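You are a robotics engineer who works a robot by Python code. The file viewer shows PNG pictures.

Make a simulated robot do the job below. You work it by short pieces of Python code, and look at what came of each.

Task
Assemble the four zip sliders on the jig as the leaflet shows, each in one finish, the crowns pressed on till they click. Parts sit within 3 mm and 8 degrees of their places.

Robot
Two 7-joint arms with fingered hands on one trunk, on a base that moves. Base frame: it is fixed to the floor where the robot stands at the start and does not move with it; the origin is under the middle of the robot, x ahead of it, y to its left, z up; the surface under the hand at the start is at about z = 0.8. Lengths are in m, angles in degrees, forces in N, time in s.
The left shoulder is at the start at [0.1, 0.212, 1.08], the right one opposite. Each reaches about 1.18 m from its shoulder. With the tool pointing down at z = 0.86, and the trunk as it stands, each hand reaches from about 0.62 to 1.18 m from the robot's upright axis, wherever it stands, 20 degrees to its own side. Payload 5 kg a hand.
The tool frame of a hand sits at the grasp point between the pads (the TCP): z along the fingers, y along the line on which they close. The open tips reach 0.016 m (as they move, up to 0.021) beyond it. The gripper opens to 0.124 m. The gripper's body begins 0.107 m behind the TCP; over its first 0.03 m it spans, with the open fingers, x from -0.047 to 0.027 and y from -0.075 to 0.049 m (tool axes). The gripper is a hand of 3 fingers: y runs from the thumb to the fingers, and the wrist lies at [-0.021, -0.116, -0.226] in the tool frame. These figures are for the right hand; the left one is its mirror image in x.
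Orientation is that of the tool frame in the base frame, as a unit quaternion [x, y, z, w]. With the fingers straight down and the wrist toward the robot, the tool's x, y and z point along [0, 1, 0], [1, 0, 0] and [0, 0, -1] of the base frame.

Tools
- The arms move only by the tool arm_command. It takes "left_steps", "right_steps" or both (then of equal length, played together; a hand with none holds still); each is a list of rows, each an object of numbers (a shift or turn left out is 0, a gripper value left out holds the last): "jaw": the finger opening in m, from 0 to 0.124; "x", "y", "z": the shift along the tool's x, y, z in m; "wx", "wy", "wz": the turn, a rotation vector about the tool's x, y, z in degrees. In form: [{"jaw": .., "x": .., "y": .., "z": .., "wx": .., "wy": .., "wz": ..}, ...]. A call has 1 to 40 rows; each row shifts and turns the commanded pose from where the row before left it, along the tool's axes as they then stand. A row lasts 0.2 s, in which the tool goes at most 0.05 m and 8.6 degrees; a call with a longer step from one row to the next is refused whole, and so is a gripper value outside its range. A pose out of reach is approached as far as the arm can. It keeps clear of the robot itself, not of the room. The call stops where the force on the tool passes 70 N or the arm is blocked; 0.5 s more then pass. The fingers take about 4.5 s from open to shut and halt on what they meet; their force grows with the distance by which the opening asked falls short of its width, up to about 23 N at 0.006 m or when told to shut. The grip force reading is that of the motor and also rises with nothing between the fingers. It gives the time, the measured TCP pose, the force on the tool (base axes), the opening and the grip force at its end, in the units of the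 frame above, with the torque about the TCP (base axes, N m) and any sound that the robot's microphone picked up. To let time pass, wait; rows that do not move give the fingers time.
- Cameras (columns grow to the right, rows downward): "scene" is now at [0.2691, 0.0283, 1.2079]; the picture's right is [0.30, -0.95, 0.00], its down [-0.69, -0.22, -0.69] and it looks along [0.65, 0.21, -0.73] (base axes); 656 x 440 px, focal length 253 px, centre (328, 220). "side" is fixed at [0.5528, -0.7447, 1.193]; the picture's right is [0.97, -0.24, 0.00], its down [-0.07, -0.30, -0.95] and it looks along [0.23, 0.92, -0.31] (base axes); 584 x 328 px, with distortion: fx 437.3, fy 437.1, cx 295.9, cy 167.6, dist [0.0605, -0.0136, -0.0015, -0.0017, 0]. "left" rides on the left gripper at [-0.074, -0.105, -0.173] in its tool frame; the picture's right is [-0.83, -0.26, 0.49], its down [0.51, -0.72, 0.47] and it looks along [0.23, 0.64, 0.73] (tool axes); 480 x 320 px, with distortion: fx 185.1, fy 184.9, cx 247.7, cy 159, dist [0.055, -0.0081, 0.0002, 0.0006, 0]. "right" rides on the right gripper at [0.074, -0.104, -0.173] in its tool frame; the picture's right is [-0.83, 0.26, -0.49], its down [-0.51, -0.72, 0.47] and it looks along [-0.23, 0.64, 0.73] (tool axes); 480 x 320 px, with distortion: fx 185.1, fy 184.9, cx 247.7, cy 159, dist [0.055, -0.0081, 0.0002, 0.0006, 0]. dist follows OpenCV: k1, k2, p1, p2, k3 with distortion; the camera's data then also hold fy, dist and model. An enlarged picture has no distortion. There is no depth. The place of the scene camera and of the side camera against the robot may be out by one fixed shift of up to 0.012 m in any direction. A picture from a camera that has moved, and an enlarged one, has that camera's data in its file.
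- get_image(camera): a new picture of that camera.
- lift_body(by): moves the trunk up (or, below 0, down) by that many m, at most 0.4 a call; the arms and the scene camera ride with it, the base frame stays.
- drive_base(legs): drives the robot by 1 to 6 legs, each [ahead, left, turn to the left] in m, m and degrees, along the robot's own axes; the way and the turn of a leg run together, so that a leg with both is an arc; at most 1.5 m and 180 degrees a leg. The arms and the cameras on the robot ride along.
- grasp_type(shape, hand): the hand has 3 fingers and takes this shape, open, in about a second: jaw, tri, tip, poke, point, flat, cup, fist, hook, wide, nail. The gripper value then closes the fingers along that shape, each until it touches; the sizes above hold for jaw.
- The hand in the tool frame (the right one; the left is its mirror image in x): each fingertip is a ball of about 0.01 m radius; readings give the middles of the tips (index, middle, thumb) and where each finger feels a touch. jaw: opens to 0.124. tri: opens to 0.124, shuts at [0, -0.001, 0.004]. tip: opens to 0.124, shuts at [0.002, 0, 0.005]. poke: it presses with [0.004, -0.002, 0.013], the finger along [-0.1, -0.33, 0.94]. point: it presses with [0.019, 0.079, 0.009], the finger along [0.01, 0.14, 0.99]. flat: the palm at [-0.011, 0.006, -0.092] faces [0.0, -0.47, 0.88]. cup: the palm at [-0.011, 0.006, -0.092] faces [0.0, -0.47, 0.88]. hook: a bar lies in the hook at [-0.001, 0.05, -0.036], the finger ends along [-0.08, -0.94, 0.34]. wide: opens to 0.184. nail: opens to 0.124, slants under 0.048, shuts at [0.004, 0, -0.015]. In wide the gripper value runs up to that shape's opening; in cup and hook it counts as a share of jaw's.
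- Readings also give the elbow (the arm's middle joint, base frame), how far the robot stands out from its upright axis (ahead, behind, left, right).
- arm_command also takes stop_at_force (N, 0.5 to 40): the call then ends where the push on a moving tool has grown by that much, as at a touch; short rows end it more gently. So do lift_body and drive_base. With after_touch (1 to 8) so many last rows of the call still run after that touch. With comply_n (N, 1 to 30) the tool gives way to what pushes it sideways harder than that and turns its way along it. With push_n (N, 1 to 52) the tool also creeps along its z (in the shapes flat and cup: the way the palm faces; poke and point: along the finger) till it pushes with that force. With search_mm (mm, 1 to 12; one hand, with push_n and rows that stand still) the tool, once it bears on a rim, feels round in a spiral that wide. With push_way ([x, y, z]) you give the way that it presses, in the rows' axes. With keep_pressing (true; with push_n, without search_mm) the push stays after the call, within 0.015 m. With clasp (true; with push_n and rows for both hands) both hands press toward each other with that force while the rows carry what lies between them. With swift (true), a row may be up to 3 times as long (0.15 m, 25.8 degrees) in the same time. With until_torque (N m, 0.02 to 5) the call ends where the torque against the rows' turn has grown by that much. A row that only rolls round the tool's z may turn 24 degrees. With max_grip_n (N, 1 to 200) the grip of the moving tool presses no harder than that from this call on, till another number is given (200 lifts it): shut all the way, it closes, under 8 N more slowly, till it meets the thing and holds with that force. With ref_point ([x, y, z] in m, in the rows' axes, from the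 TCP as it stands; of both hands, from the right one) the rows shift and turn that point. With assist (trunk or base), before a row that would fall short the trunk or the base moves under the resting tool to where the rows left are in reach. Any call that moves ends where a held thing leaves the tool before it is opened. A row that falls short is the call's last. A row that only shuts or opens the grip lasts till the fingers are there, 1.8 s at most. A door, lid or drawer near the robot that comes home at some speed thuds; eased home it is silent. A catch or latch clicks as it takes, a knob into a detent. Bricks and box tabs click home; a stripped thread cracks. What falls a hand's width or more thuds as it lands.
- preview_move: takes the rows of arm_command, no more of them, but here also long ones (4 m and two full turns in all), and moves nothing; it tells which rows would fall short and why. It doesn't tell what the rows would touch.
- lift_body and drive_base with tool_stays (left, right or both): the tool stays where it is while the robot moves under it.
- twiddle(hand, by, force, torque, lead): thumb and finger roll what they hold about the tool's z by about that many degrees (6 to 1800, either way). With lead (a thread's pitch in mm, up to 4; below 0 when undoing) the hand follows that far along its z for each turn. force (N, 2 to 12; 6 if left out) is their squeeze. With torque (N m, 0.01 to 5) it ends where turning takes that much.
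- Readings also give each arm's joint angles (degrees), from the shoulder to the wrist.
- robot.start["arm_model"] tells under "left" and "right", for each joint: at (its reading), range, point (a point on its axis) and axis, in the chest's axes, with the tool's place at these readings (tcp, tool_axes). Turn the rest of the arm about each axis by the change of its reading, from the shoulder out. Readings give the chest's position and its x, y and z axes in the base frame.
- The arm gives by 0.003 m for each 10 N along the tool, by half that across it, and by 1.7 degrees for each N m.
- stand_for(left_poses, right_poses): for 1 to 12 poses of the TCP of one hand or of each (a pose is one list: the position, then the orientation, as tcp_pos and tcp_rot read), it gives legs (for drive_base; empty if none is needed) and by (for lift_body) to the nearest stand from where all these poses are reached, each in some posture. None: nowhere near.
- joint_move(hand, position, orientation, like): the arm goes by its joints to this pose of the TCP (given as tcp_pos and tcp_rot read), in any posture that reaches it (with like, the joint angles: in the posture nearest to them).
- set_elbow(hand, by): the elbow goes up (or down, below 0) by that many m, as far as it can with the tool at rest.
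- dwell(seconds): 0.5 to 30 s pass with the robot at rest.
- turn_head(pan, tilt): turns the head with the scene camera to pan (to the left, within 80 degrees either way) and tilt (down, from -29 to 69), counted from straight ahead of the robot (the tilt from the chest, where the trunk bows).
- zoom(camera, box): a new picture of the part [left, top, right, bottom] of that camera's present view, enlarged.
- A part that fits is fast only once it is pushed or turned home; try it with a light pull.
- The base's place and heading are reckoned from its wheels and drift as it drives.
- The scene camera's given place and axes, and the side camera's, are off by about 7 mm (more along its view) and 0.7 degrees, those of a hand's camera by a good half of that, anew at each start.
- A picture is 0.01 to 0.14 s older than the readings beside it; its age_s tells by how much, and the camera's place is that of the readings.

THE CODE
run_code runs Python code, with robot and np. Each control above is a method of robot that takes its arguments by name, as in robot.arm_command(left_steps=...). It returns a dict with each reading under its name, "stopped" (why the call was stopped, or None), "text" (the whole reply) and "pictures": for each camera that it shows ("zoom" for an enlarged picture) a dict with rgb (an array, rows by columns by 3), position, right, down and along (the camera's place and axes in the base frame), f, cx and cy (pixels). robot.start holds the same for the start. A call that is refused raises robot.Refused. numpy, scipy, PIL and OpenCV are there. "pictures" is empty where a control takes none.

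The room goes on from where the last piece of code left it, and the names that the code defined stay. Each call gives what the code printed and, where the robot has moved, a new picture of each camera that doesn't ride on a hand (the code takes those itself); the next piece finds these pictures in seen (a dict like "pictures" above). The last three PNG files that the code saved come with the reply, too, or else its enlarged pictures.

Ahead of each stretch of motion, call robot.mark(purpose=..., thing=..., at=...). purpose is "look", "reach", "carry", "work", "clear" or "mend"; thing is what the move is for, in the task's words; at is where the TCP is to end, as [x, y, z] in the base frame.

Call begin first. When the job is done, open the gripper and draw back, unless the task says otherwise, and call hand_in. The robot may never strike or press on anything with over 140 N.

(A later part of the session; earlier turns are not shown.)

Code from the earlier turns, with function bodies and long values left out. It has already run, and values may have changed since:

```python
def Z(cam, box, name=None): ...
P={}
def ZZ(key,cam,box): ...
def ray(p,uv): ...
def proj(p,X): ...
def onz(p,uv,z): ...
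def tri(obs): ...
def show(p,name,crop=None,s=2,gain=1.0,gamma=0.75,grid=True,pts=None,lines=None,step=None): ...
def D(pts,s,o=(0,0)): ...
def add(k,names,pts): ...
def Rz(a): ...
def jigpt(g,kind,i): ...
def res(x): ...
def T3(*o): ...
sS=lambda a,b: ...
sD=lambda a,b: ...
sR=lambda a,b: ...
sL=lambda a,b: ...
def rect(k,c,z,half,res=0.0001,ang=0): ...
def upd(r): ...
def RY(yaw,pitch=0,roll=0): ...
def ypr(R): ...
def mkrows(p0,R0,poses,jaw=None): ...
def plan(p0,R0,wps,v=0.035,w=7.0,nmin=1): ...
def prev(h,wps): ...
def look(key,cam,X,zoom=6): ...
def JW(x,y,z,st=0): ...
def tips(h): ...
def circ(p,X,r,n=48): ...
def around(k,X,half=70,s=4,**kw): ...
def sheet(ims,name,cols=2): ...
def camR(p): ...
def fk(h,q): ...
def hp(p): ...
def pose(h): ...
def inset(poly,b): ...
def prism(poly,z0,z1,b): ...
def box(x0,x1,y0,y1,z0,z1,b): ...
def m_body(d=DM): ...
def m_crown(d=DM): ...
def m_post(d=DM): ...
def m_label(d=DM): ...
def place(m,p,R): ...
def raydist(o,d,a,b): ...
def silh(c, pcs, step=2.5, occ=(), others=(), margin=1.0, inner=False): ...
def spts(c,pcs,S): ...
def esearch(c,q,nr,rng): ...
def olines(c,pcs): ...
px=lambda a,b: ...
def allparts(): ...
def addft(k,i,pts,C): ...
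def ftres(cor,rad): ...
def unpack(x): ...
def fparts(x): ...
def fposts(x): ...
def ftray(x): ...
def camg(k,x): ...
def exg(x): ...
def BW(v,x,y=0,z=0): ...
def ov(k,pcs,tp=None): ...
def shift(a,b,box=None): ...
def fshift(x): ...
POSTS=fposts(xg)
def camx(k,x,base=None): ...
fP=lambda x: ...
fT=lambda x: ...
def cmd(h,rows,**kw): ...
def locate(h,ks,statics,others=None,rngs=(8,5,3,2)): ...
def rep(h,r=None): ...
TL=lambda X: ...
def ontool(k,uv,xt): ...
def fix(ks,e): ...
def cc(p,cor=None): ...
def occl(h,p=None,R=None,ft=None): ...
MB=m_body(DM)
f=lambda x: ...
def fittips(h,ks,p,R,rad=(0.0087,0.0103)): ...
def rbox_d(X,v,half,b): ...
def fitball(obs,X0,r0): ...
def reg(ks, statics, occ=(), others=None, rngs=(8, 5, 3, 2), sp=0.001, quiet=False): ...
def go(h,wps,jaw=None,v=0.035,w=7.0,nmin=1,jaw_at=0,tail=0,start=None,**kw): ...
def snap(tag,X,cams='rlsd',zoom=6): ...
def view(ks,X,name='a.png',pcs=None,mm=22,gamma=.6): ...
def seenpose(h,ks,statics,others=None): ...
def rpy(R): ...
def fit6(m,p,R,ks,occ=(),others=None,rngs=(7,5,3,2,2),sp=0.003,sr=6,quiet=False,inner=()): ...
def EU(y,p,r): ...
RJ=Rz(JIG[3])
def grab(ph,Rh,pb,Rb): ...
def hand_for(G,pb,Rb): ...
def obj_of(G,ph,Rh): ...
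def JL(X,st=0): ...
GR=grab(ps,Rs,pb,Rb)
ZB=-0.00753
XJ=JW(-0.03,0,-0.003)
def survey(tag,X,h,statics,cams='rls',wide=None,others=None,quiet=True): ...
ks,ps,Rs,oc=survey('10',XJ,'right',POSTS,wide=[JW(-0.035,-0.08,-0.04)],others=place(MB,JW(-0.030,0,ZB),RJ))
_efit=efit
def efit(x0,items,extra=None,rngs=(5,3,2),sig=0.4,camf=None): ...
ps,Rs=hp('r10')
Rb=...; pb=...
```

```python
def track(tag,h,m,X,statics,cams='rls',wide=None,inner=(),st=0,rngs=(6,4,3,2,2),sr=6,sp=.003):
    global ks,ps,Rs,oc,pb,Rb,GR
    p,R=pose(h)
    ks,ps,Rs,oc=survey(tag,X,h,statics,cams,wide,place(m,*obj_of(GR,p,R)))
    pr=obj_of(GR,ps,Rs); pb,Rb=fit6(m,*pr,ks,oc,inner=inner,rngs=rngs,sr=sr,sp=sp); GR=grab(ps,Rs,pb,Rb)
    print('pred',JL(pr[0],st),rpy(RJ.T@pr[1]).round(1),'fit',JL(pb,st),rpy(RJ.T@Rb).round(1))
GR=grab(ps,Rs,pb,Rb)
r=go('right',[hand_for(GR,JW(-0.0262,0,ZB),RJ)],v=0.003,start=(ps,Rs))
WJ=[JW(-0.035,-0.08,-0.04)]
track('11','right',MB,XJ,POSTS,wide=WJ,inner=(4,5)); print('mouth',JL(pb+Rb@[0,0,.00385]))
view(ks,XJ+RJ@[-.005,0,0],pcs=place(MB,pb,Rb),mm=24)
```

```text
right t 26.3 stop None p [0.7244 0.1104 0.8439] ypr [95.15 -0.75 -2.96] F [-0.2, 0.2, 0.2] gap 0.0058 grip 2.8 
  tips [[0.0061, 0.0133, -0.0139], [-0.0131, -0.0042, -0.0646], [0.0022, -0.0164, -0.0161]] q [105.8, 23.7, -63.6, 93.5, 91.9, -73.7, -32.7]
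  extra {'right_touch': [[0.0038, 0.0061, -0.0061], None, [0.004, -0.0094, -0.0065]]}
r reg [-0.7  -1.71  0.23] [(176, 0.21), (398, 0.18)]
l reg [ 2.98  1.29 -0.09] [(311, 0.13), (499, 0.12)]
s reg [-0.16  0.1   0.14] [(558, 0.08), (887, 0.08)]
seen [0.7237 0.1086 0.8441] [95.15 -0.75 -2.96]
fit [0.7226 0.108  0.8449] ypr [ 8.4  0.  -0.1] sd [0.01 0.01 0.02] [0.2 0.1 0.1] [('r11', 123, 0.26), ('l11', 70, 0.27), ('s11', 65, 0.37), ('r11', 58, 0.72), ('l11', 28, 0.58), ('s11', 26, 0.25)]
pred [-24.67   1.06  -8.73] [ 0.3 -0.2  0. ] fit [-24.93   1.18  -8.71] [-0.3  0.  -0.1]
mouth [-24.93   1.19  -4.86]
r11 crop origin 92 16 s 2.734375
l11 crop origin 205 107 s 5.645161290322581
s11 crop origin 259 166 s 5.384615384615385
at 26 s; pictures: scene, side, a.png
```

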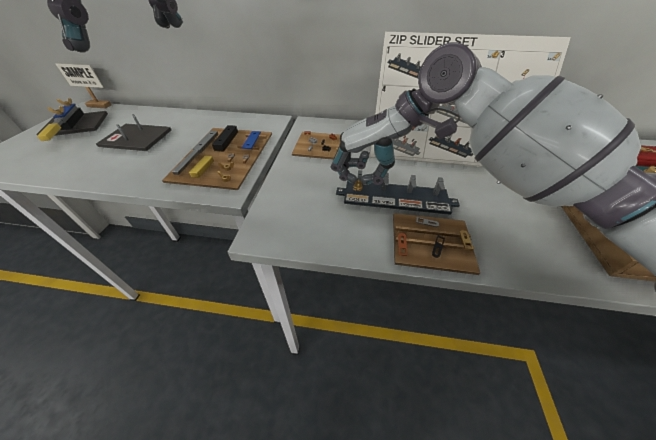

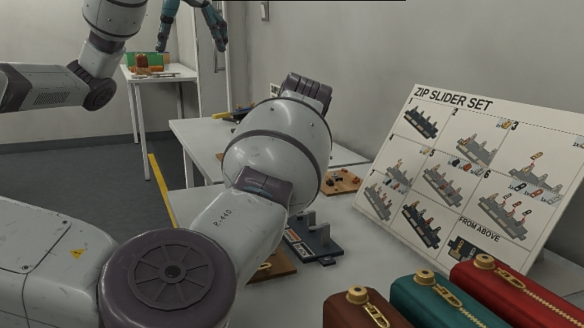

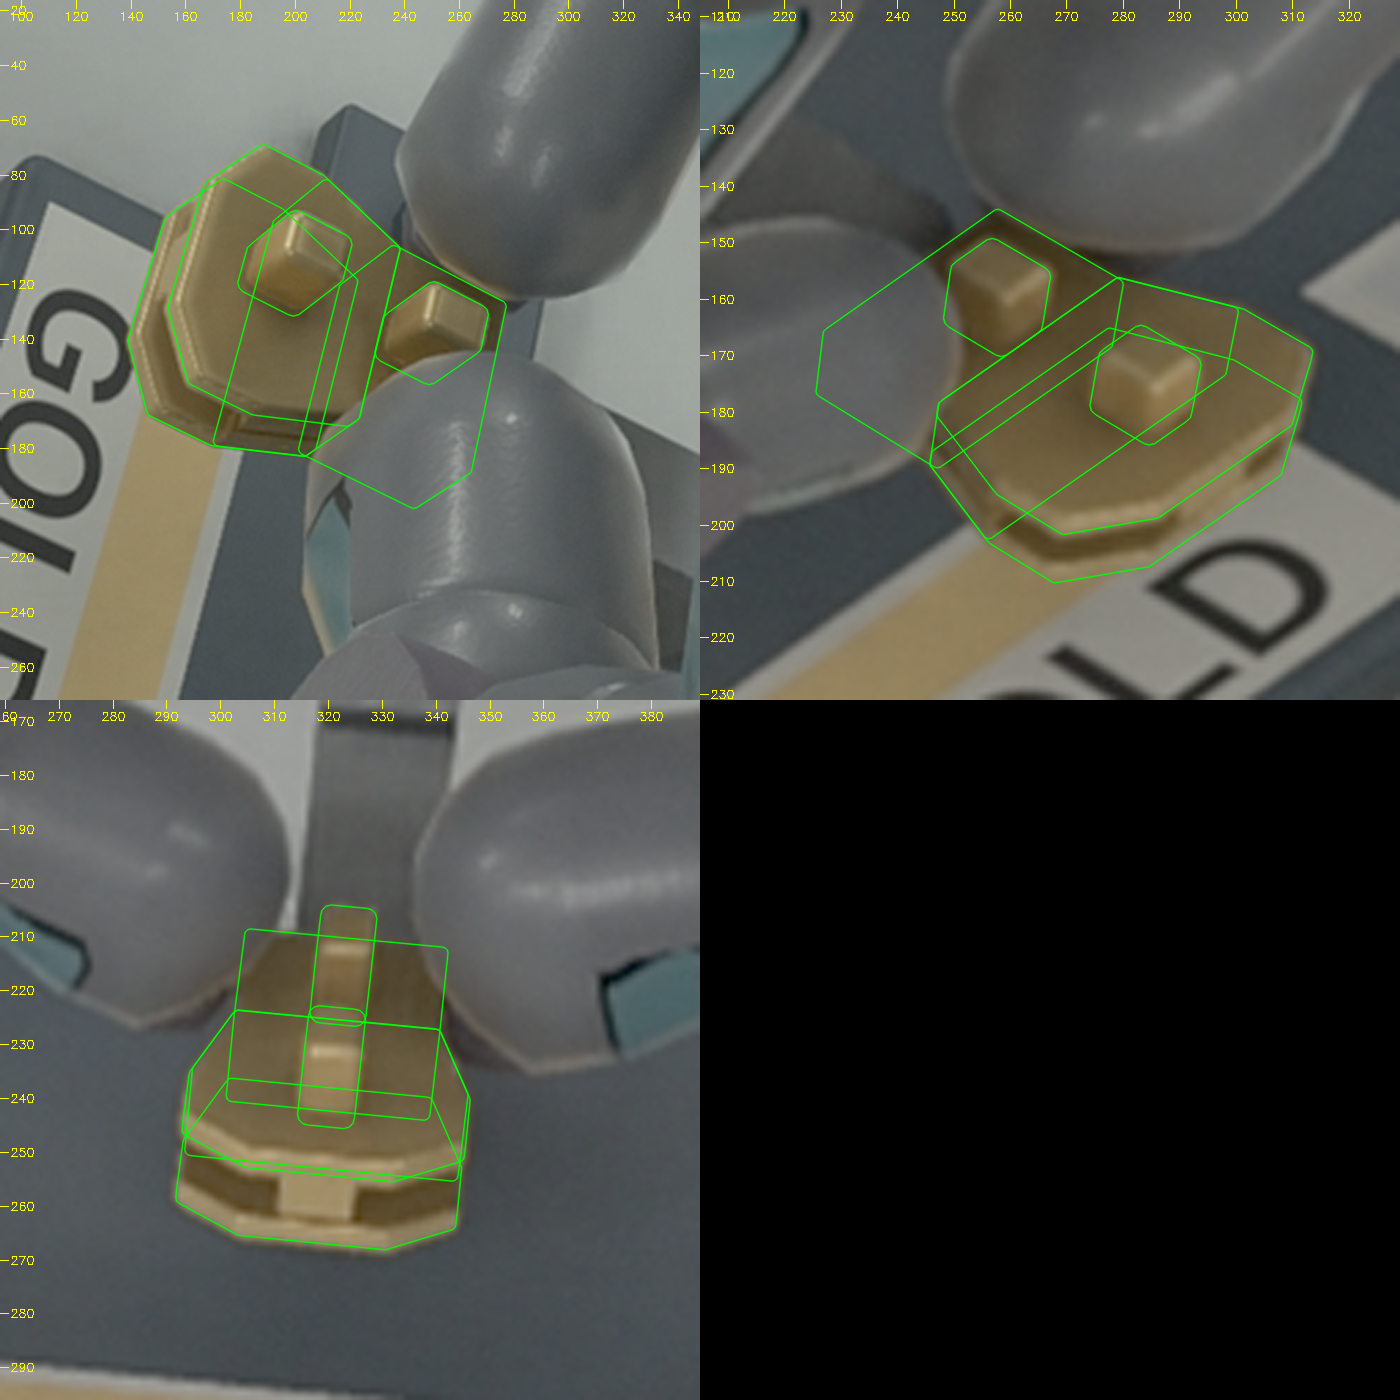

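```python
def nudge(h,dj,n=2,tail=2,**kw):
    p,R=pose(h); d=R.T@RJ@np.array(dj,float)/1000/n
    return cmd(h,[dict(zip('xyz',map(float,d))) for _ in range(n)]+[{'x':0.0}]*tail,**kw)
r=nudge('right',(-0.3,-1.2,1.2))
track('12','right',MB,XJ,POSTS,wide=WJ,inner=(4,5)); print('mouth',JL(pb+Rb@[0,0,.00385]))
view(ks,XJ+RJ@[-.005,0,0],mm=24)
```

```text
right t 27.1 stop None p [0.7232 0.1096 0.8466] ypr [95.2  -0.76 -3.05] F [0.1, 0.7, -0.2] gap 0.0058 grip 2.9 
  tips [[0.0061, 0.0133, -0.0139], [-0.0131, -0.0042, -0.0646], [0.0022, -0.0164, -0.0161]] q [105.8, 23.8, -63.5, 93.7, 92.0, -73.8, -32.7]
  extra {'right_mean force': [-0.22, -0.16, -0.39], 'right_touch': [[0.0042, 0.0061, -0.0062], None, [0.0041, -0.0093, -0.0056]]}
r reg [-0.64 -0.14 -0.98] [(156, 0.05), (297, 0.06)]
l reg [2.77 1.47 0.31] [(318, 0.22), (490, 0.14)]
s reg [-0.13  0.04  0.13] [(551, 0.09), (878, 0.08)]
seen [0.7225 0.1095 0.8456] [95.2  -0.76 -3.05]
fit [0.721  0.1077 0.8478] ypr [ 8.2  0.3 -0.7] sd [0.01 0.02 0.02] [0.2 0.2 0.2] [('r12', 122, 0.23), ('l12', 66, 0.2), ('s12', 44, 1.07), ('r12', 59, 0.45), ('l12', 33, 0.75), ('s12', 15, 0.96)]
pred [-26.     2.23  -7.24] [-0.3  0.  -0. ] fit [-26.57   1.14  -5.83] [-0.6  0.3 -0.7]
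mouth [-26.55   1.18  -1.98]
r12 crop origin 99 21 s 2.7559055118110236
l12 crop origin 200 106 s 5.645161290322581
s12 crop origin 259 166 s 5.384615384615385
at 27 s; pictures: scene, side, a.png
```

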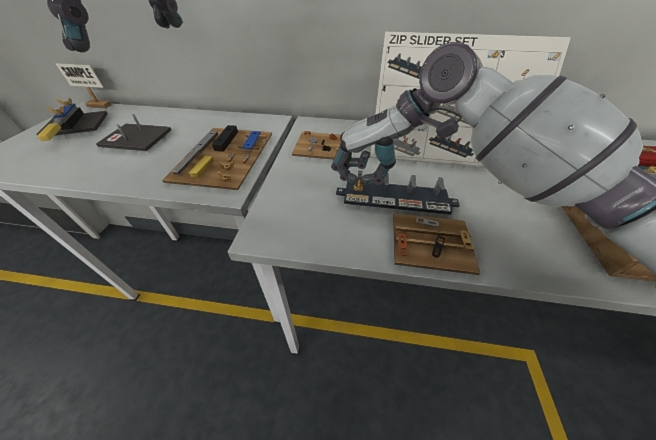

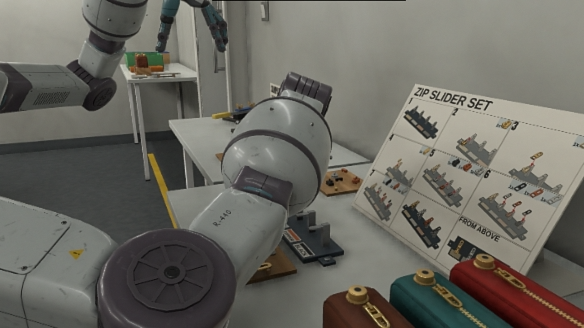

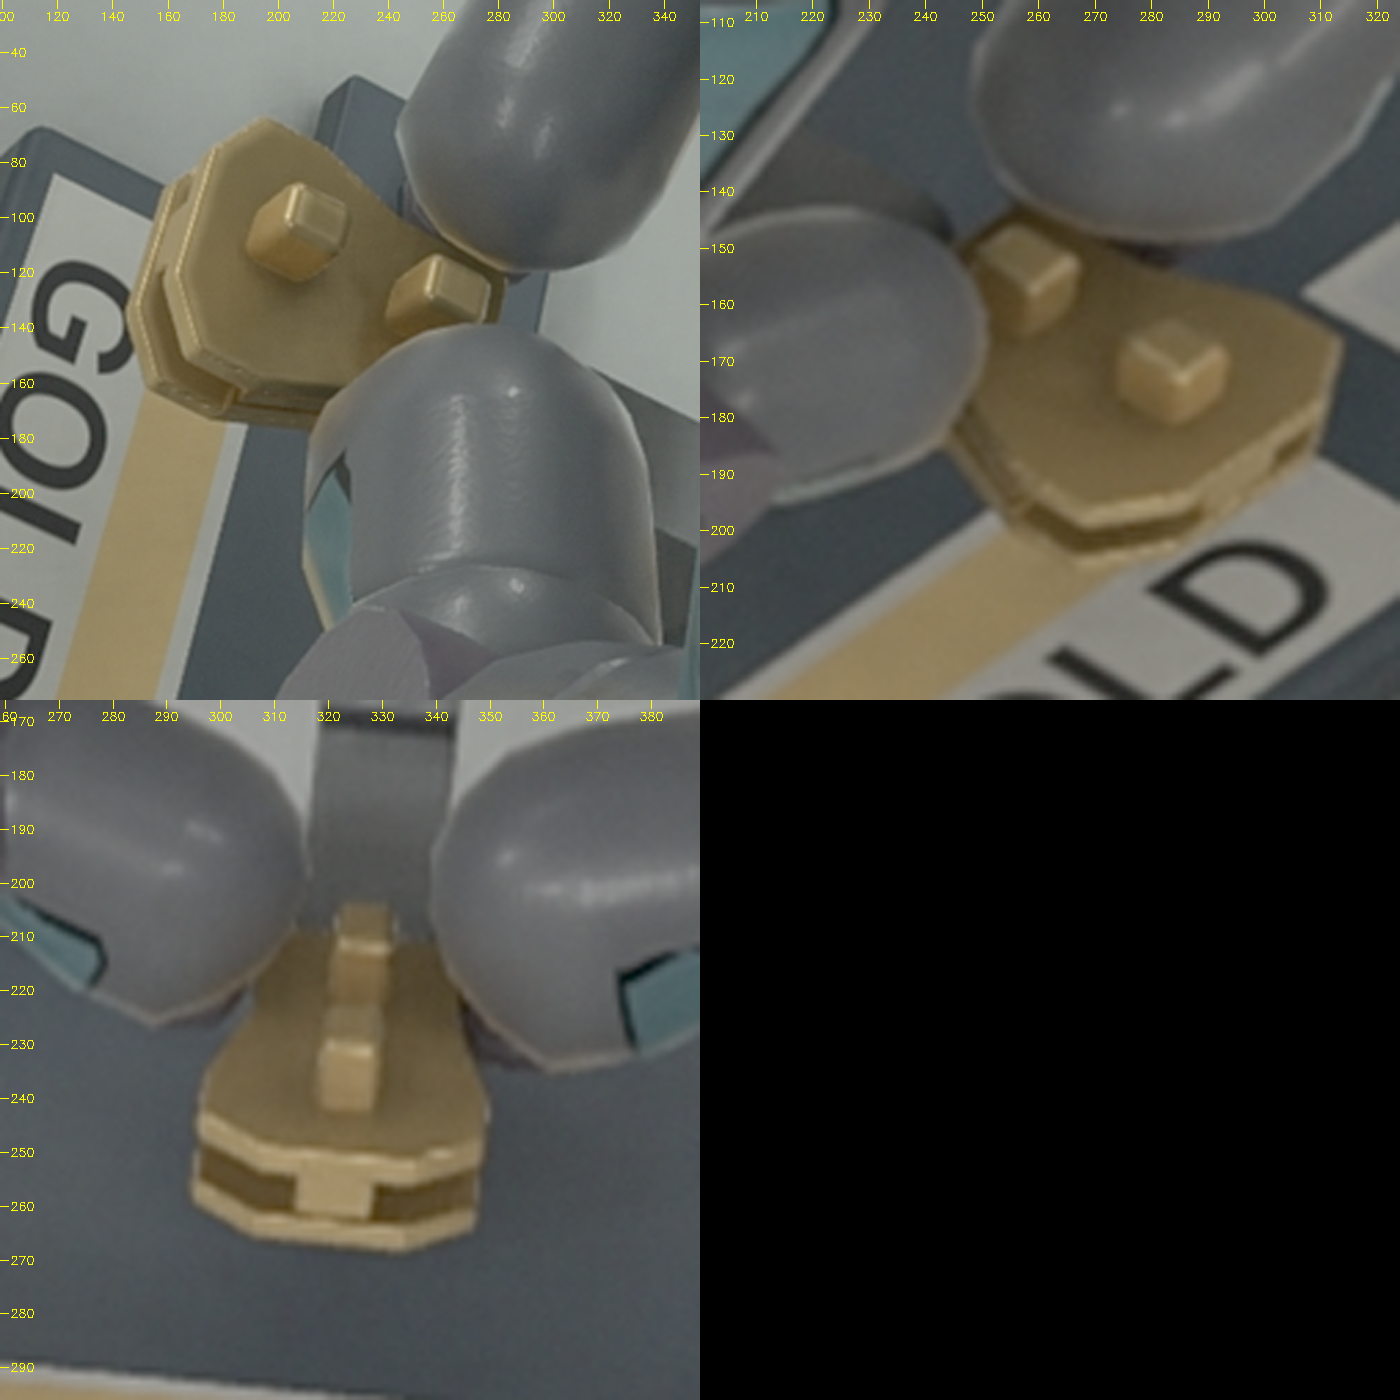

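```python
from scipy.ndimage import gaussian_filter
def grads(p):
    if 'gx' not in p:
        im=(p['rgb'].astype(np.float32)/255)**0.8; p['gx']=gaussian_filter(im,(.9,.9,0),order=(0,1,0)); p['gy']=gaussian_filter(im,(.9,.9,0),order=(1,0,0))
    return p['gx'],p['gy']
def samp3(c,pcs,S):
    n=S[:,0].astype(int); off=np.r_[0,np.cumsum([len(V) for V,b in pcs])]; V=np.vstack([V for V,b in pcs]); b=np.array([b for V_,b in pcs])[n]
    A=V[off[n]+S[:,1].astype(int)];B=V[off[n]+S[:,2].astype(int)]; X=A+S[:,3:4]*(B-A)
    N=np.cross(B-A,X-c['position']); N/=np.linalg.norm(N,axis=1)[:,None]; return X+N*b[:,None]
def coarse(ks,pcs,occ=(),others=(),lim=0.0036,st=0.0004,sp=0.002):
    a=np.arange(-lim,lim+1e-9,st); Gd=np.stack(np.meshgrid(a,a,a),-1).reshape(-1,3); sc=np.zeros(len(Gd)); N=0
    for k in ks:
        c=cc(k); S=silh(c,pcs,step=5,occ=occ,others=others or ())
        if not len(S): continue
        X=samp3(c,pcs,S); gx,gy=grads(P[k]); h,w=gx.shape[:2]
        u=proj(c,X[None]+Gd[:,None]); i=np.clip(u[...,1].astype(int),0,h-1); j=np.clip(u[...,0].astype(int),0,w-1)
        g=gx[i,j]*S[None,:,4:5]+gy[i,j]*S[None,:,5:6]; gl=g.mean(-1,keepdims=True); g=np.sqrt(gl[...,0]**2+4*((g-gl)**2).sum(-1))
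        sc+=np.sqrt(np.minimum(g,.06)).sum(1); N+=len(S)
    if N==0: return np.zeros(3)
    sc=sc/N*(1-0.004*(Gd**2).sum(1)/sp**2); return Gd[sc.argmax()]
def reg(ks,statics,occ=(),others=None,rngs=(3.5,2.5,2),sp=0.001,quiet=False):
    for k in ks: P[k].pop('e',None); P[k].setdefault('pos0',P[k]['position'].copy()); P[k]['position']=P[k]['pos0'].copy()
    e=-coarse(ks,statics,occ,others) if P[ks[0]]['cam'] in('left','right') else np.zeros(3)
    def cf(k,x): q=cc(k); q['position']=q['position']+x; return q
    f=lambda x:statics
    e=efit(e,[(k,f,occ,(lambda x:others) if others else None) for k in ks],lambda x:x/sp*1.5,camf=cf,rngs=rngs)
    for k in ks: P[k]['position']=P[k]['pos0']+e
    if not quiet: print('reg',(e*1000).round(2),efit.info)
    return e
for c in 'rls': reg([c+'12',c+'12w0'],POSTS,oc,place(MB,pb,Rb))
ps,Rs=hp('r12'); print(ps)
pb=pb+coarse(ks,place(MB,pb,Rb),oc)
pb,Rb=fit6(MB,pb,Rb,ks,oc,inner=(4,5),rngs=(4,3,2,2)); print(JL(pb),rpy(RJ.T@Rb),'mouth centre',JL(pb+Rb@[0,0,.00385])); GR=grab(ps,Rs,pb,Rb)
view(ks,XJ+RJ@[-.005,0,0],pcs=place(MB,pb,Rb)+POSTS[:3],mm=28)
```

```text
reg [-0.18 -2.16 -1.39] [('r12', 183, 0.13), ('r12w0', 395, 0.12)]
reg [2.79 1.45 0.29] [('l12', 318, 0.23), ('l12w0', 490, 0.14)]
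reg [-0.14  0.04  0.13] [('s12', 552, 0.09), ('s12w0', 879, 0.08)]
[0.723  0.1075 0.8452]
fit [0.7218 0.1069 0.846 ] ypr [ 8.6 -0.  -0.1] sd [0.01 0.01 0.02] [0.1 0.1 0.1] [('r12', 137, 0.2), ('l12', 65, 0.31), ('s12', 65, 0.35), ('r12', 53, 0.43), ('l12', 33, 1.03), ('s12', 28, 0.27)]
[-25.82   0.2   -7.67] [-0.1522 -0.0338 -0.0951] mouth centre [-25.82   0.21  -3.82]
r12 crop origin 80 0 s 2.364864864864865
l12 crop origin 190 96 s 4.861111111111111
s12 crop origin 248 155 s 4.605263157894737
at 27 s; pictures: a.png
```

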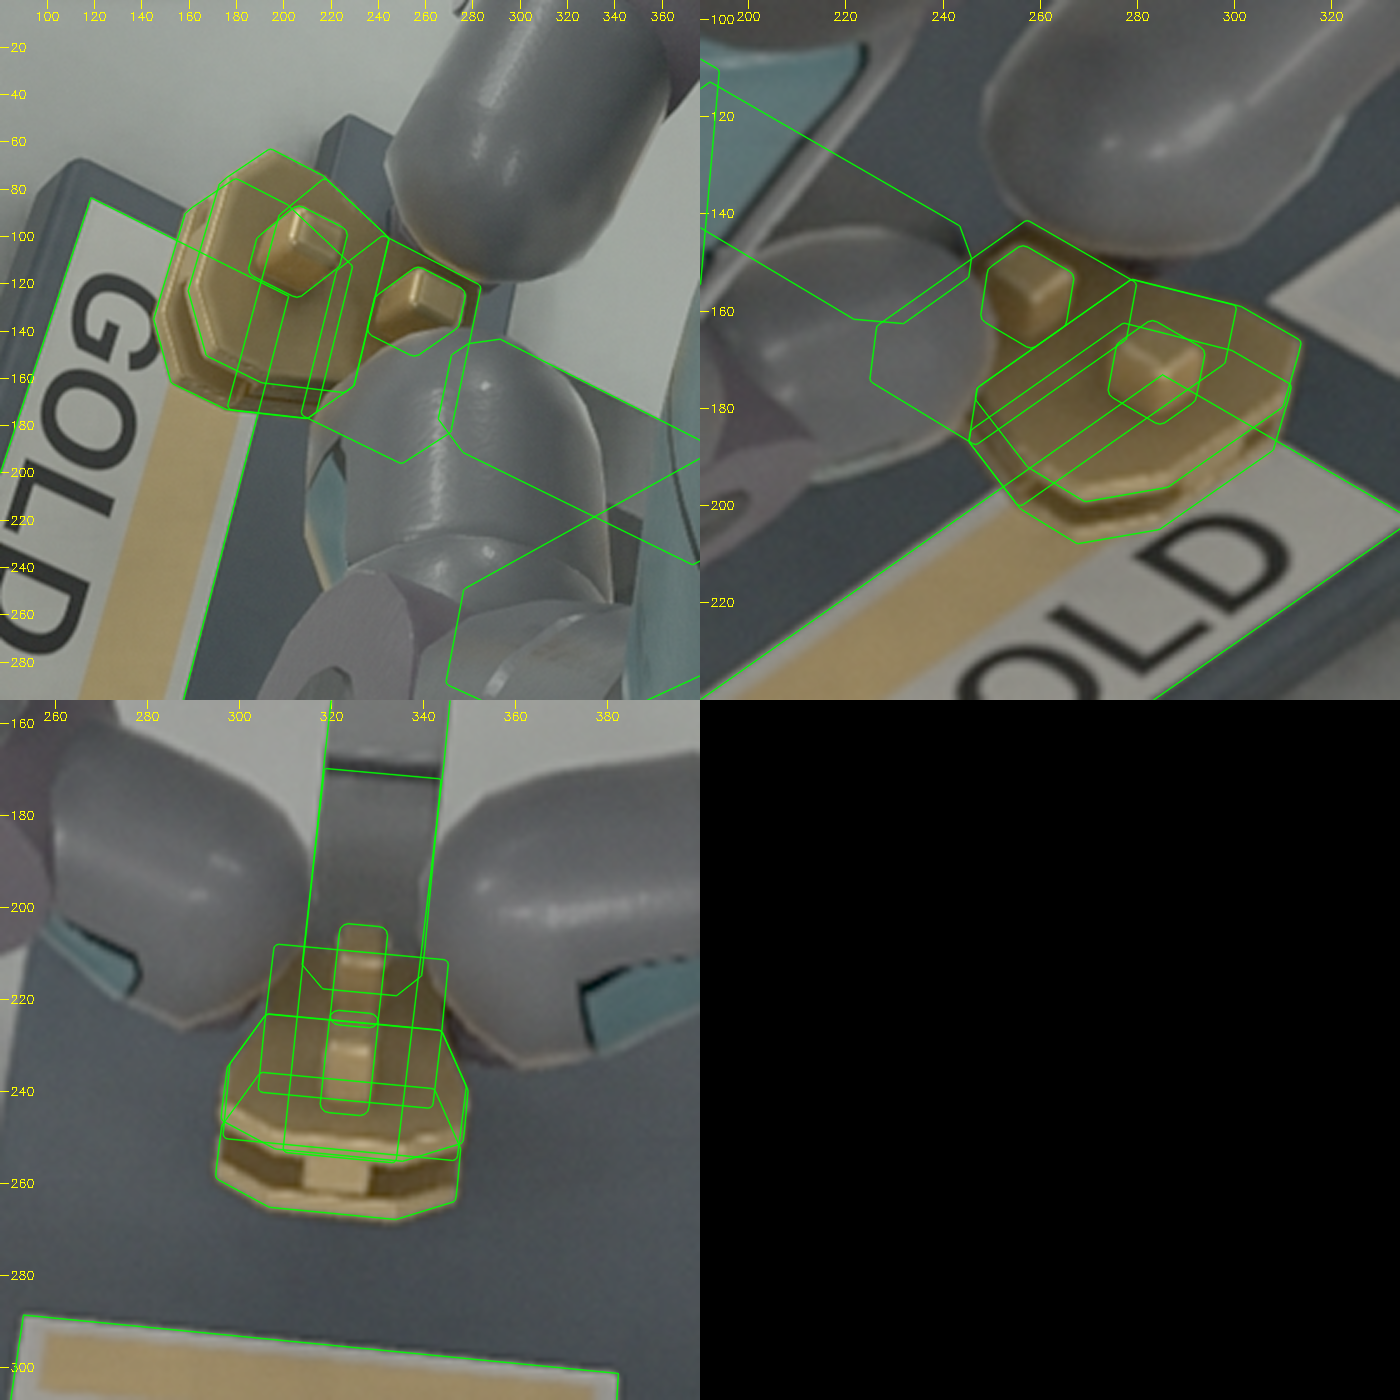

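```python
def track(tag,h,m,X,statics,cams='rls',wide=None,inner=(),st=0,rngs=(5,3.5,2.5,2),sr=6,sp=.003,co=True):
    global ks,ps,Rs,oc,pb,Rb,GR
    p,R=pose(h)
    ks,ps,Rs,oc=survey(tag,X,h,statics,cams,wide,place(m,*obj_of(GR,p,R)))
    pr=obj_of(GR,ps,Rs); d=coarse(ks,place(m,*pr),oc) if co else 0
    pb,Rb=fit6(m,pr[0]+d,pr[1],ks,oc,inner=inner,rngs=rngs,sr=sr,sp=sp); GR=grab(ps,Rs,pb,Rb)
    print('pred',JL(pr[0],st),rpy(RJ.T@pr[1]).round(1),'fit',JL(pb,st),rpy(RJ.T@Rb).round(1))
robot.mark(purpose='work',thing='gold slider body',at=[float(a) for a in JW(-0.005,0,-0.008)])
r=nudge('right',(5,-0.1,0.1),n=5,tail=2,stop_at_force=2.5)
track('13','right',MB,XJ,POSTS,wide=WJ,inner=(4,5)); print('mouth',JL(pb+Rb@[0,0,.00385]))
view(ks,XJ,mm=24)
```

```text
right t 28.7 stop None p [0.7285 0.1084 0.8453] ypr [95.25 -0.79 -2.93] F [0.0, -0.6, -0.6] gap 0.0058 grip 3.6 
  tips [[0.0061, 0.0133, -0.0139], [-0.0131, -0.0042, -0.0646], [0.0022, -0.0164, -0.0161]] q [106.0, 23.5, -63.4, 92.8, 92.1, -74.0, -33.2]
  extra {'right_mean force': [0.42, -0.32, -0.63], 'right_touch': [[0.0045, 0.0062, -0.0058], None, [0.0041, -0.0091, -0.0054]]}
r reg [-0.5  -0.61  0.54] [(182, 0.29), (405, 0.2)]
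l reg [2.85 1.51 0.34] [(325, 0.23), (525, 0.15)]
s reg [-0.1  -0.03  0.11] [(546, 0.09), (874, 0.08)]
seen [0.728  0.1078 0.8458] [95.25 -0.79 -2.93]
fit [0.7268 0.1071 0.8467] ypr [ 8.4 -0.  -0.3] sd [0.01 0.01 0.02] [0.2 0.1 0.1] [('r13', 122, 0.3), ('l13', 74, 0.36), ('s13', 63, 0.36), ('r13', 58, 0.44), ('l13', 27, 0.74), ('s13', 27, 0.41)]
pred [-20.85  -0.27  -7.03] [-0.1 -0.1 -0.2] fit [-20.87  -0.37  -6.98] [-0.4 -0.  -0.3]
mouth [-20.87  -0.35  -3.13]
r13 crop origin 113 34 s 2.7777777777777777
l13 crop origin 189 101 s 5.737704918032787
s13 crop origin 260 157 s 5.384615384615385
at 29 s; pictures: scene, side, a.png
```

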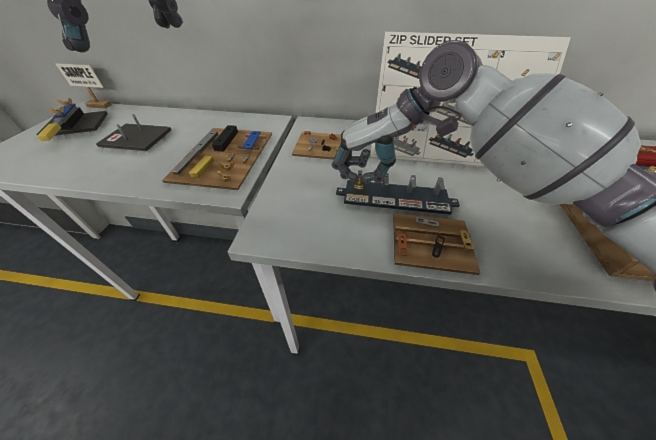

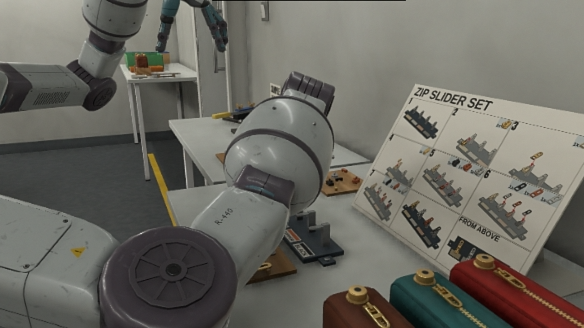

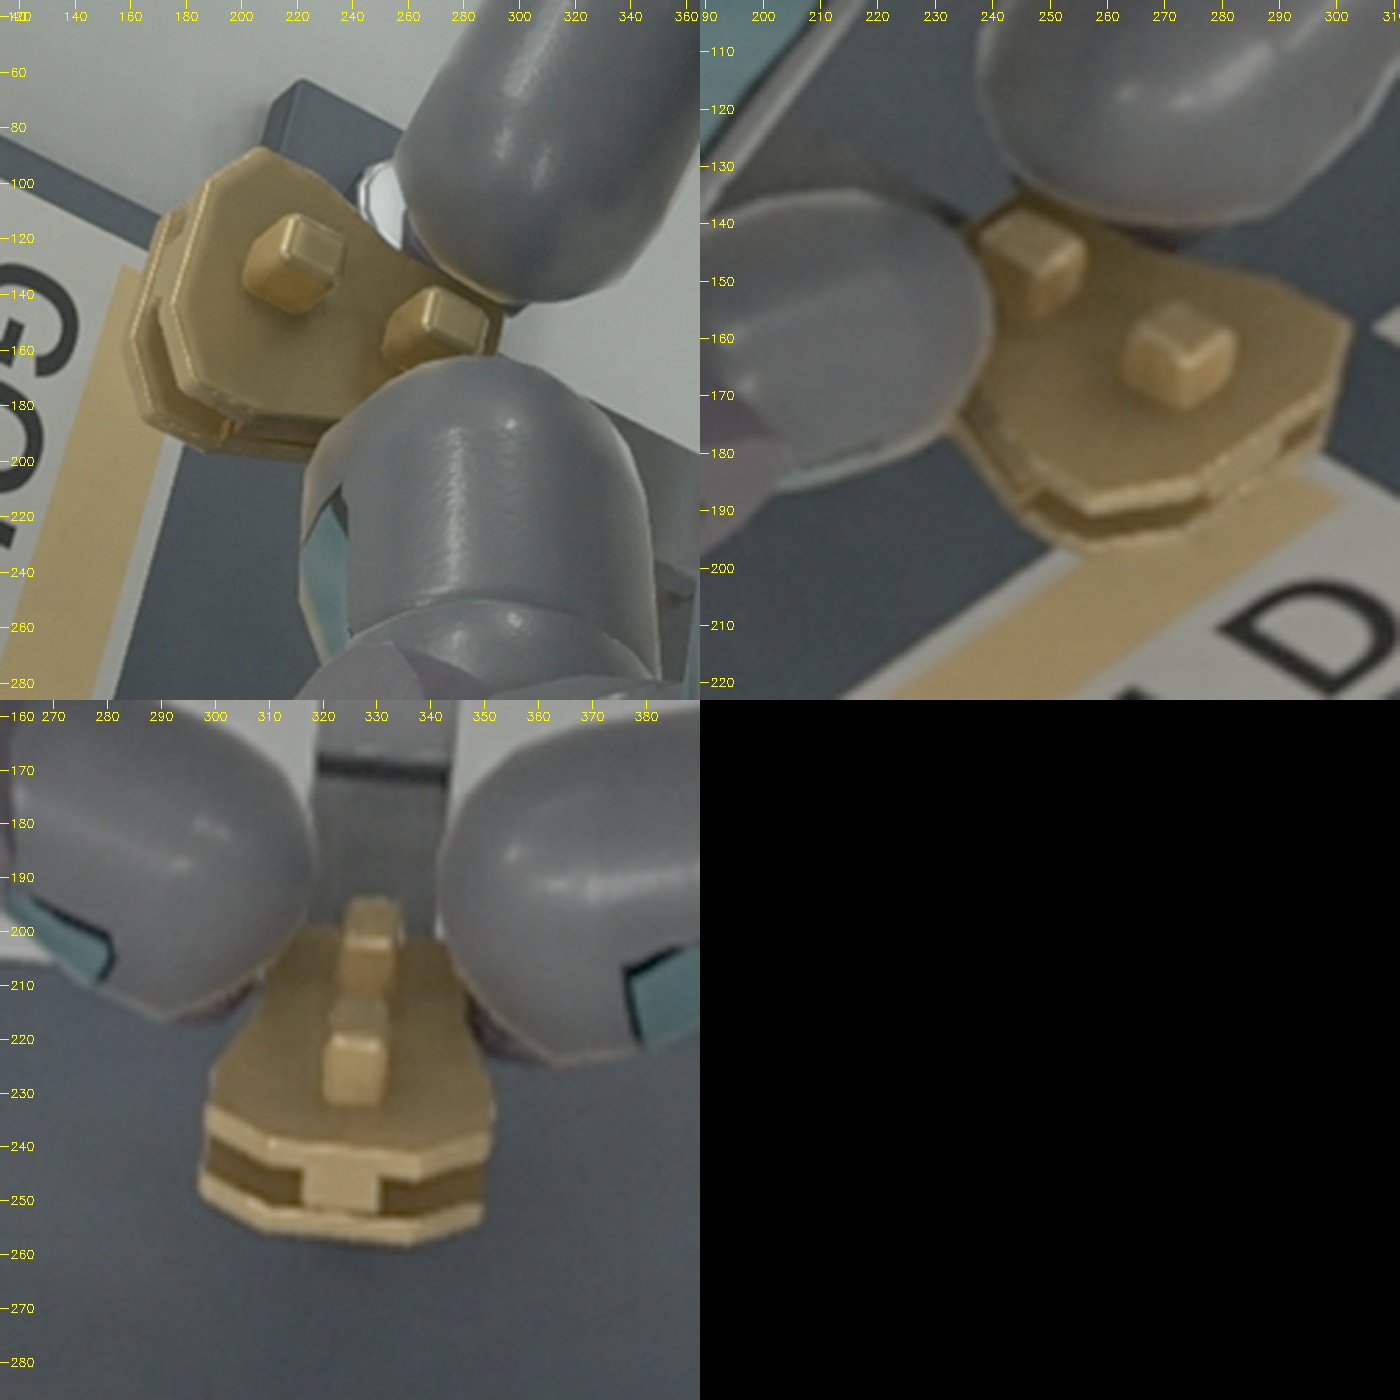

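```python
def nudges(h,lst,tail=2,**kw):
    p,R=pose(h); rows=[dict(zip('xyz',map(float,R.T@RJ@np.array(d,float)/1000))) for d in lst]
    return cmd(h,rows+[{'x':0.0}]*tail,**kw)
r=nudges('right',[(2.5,.1,-.15)]*4+[(1,0,0)]*7,stop_at_force=2.2)
XJ=JW(-0.017,0,-0.003)
track('14','right',MB,XJ,POSTS,wide=WJ,inner=(4,5)); print('mouth',JL(pb+Rb@[0,0,.00385]))
view(ks,XJ,mm=24)
```

```text
right t 30.6 stop stopped in row 7 (right hand): the force on the tool changed by as much as was asked; the commanded pose now lies on the row's line, as far along as the tool got p [0.7392 0.1109 0.8446] ypr [95.23 -0.75 -2.92] F [0.4, 0.3, 0.4] gap 0.0059 grip 3.3 
  tips [[0.0061, 0.0133, -0.0139], [-0.0131, -0.0042, -0.0646], [0.0028, -0.0154, -0.0162]] q [106.2, 22.6, -63.2, 90.5, 92.3, -74.3, -34.6]
  extra {'right_touch': [[0.0035, 0.0058, -0.0062], None, [0.0039, -0.0086, -0.0063]]}
r reg [ 0.55 -1.34  0.61] [(208, 0.21), (411, 0.17)]
l reg [2.91 1.38 0.15] [(327, 0.22), (583, 0.14)]
s reg [-0.09 -0.03 -0.01] [(550, 0.1), (875, 0.08)]
seen [0.7397 0.1096 0.8452] [95.23 -0.75 -2.92]
fit [0.7382 0.1091 0.846 ] ypr [8.7 0.3 0.1] sd [0.01 0.01 0.02] [0.2 0.1 0.1] [('r14', 121, 0.23), ('l14', 66, 0.21), ('s14', 60, 0.36), ('r14', 57, 0.52), ('l14', 27, 0.76), ('s14', 27, 0.25)]
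pred [-8.98 -0.39 -7.6 ] [-0.4  0.  -0.3] fit [-9.31 -0.1  -7.65] [-0.1  0.3  0.1]
mouth [-9.29 -0.1  -3.8 ]
r14 crop origin 114 29 s 2.7777777777777777
l14 crop origin 194 102 s 5.833333333333333
s14 crop origin 263 155 s 5.46875
at 31 s; pictures: scene, side, a.png
```

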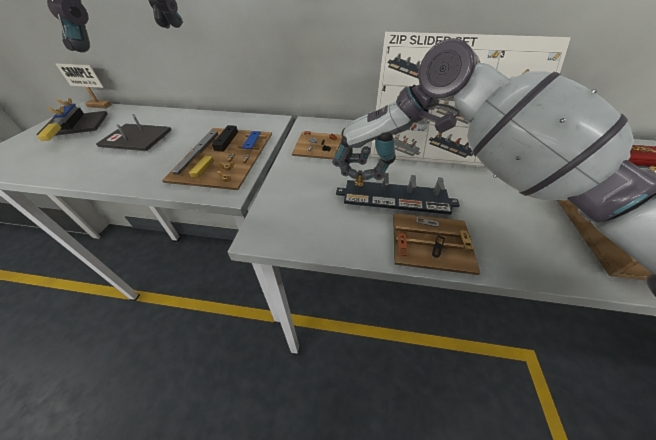

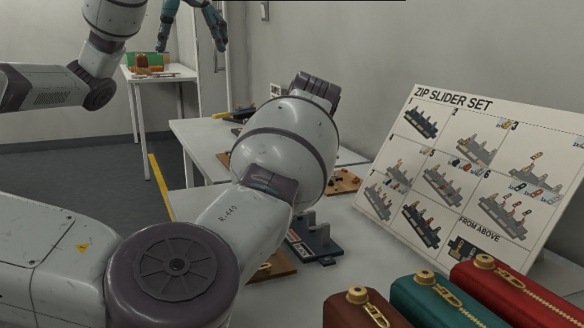

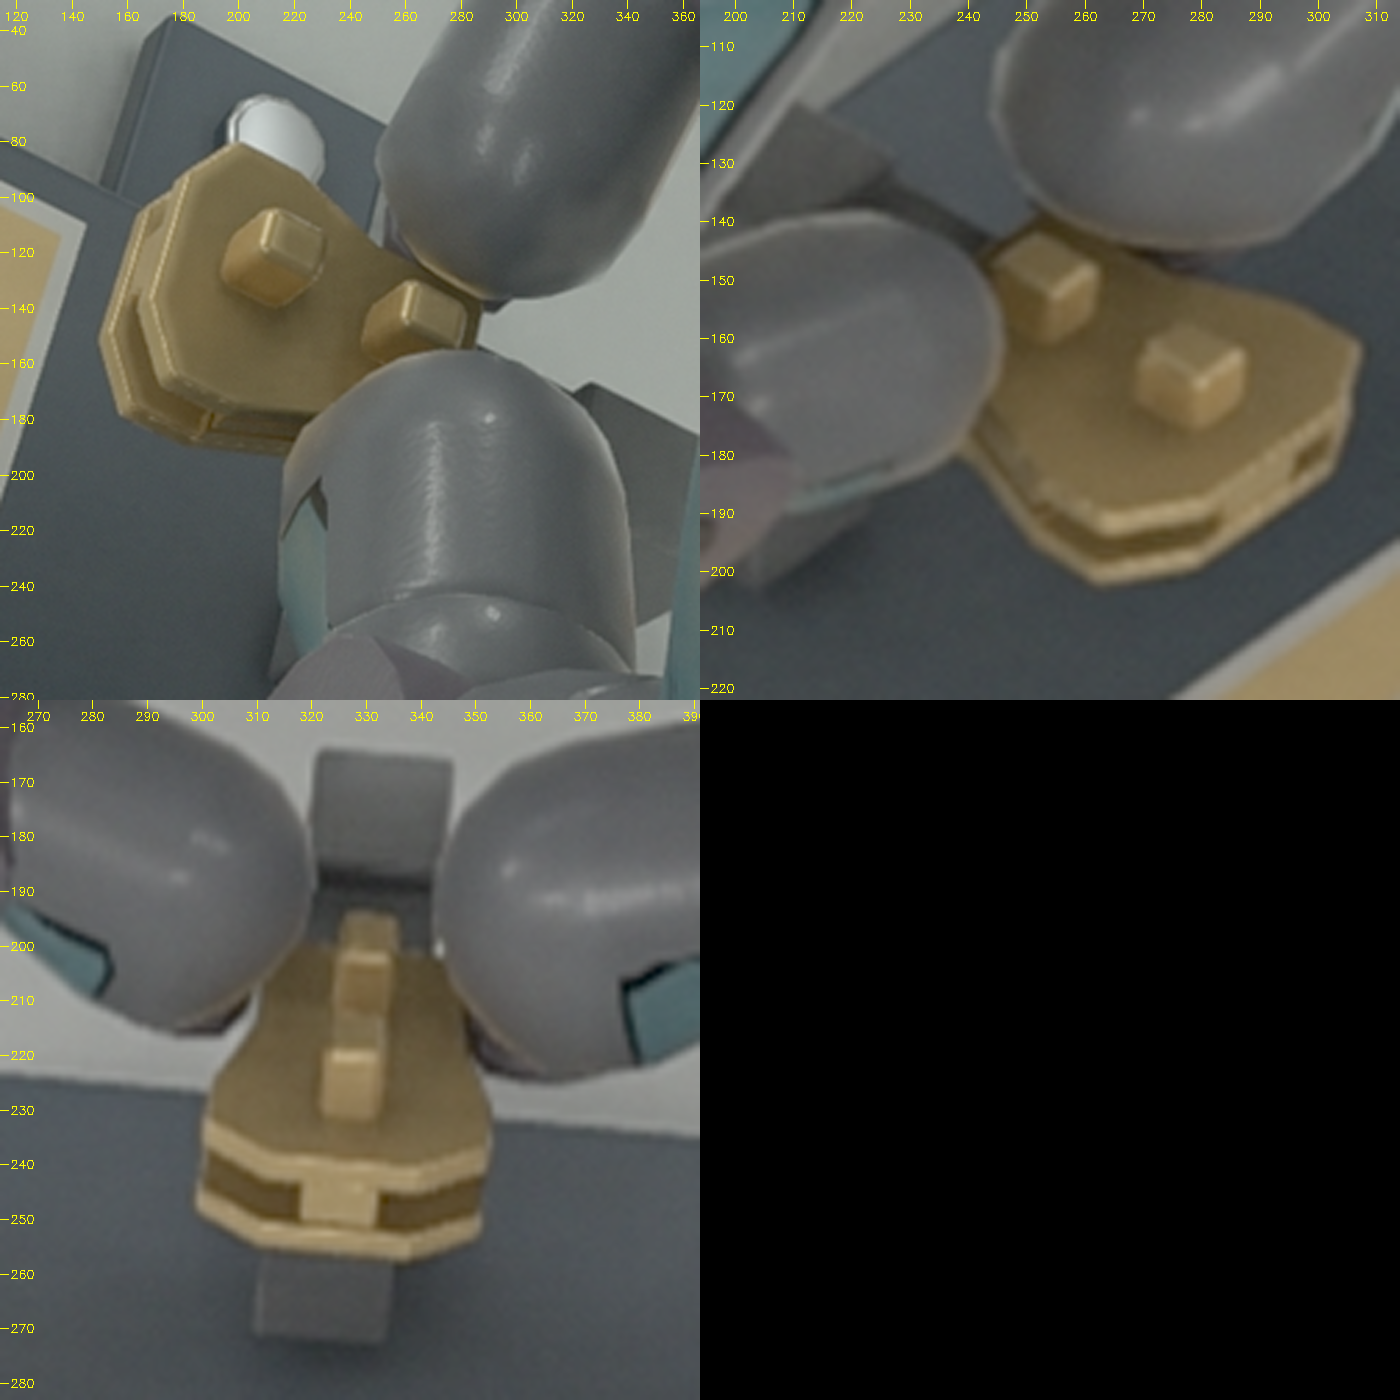

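```python
ZZ('d_lf1','side',[385,195,482,255]); ZZ('d_lf2','side',[435,215,532,275]); ZZ('d_lf3','side',[490,140,587-3,195])
show(P['d_lf1'],'a.png',[60,0,360,328],s=4,gamma=.6);show(P['d_lf3'],'b.png',[60,20,460,328],s=4,gamma=.6)
import os; print(sorted(os.listdir('.'))[:40])
```

```text
['.link', '.mark', '.new', '.shown', 'a.png', 'b.png', 'c.png', 'now.json', 'pics', 'printed.txt']
at 31 s; pictures: a.png, b.png
```

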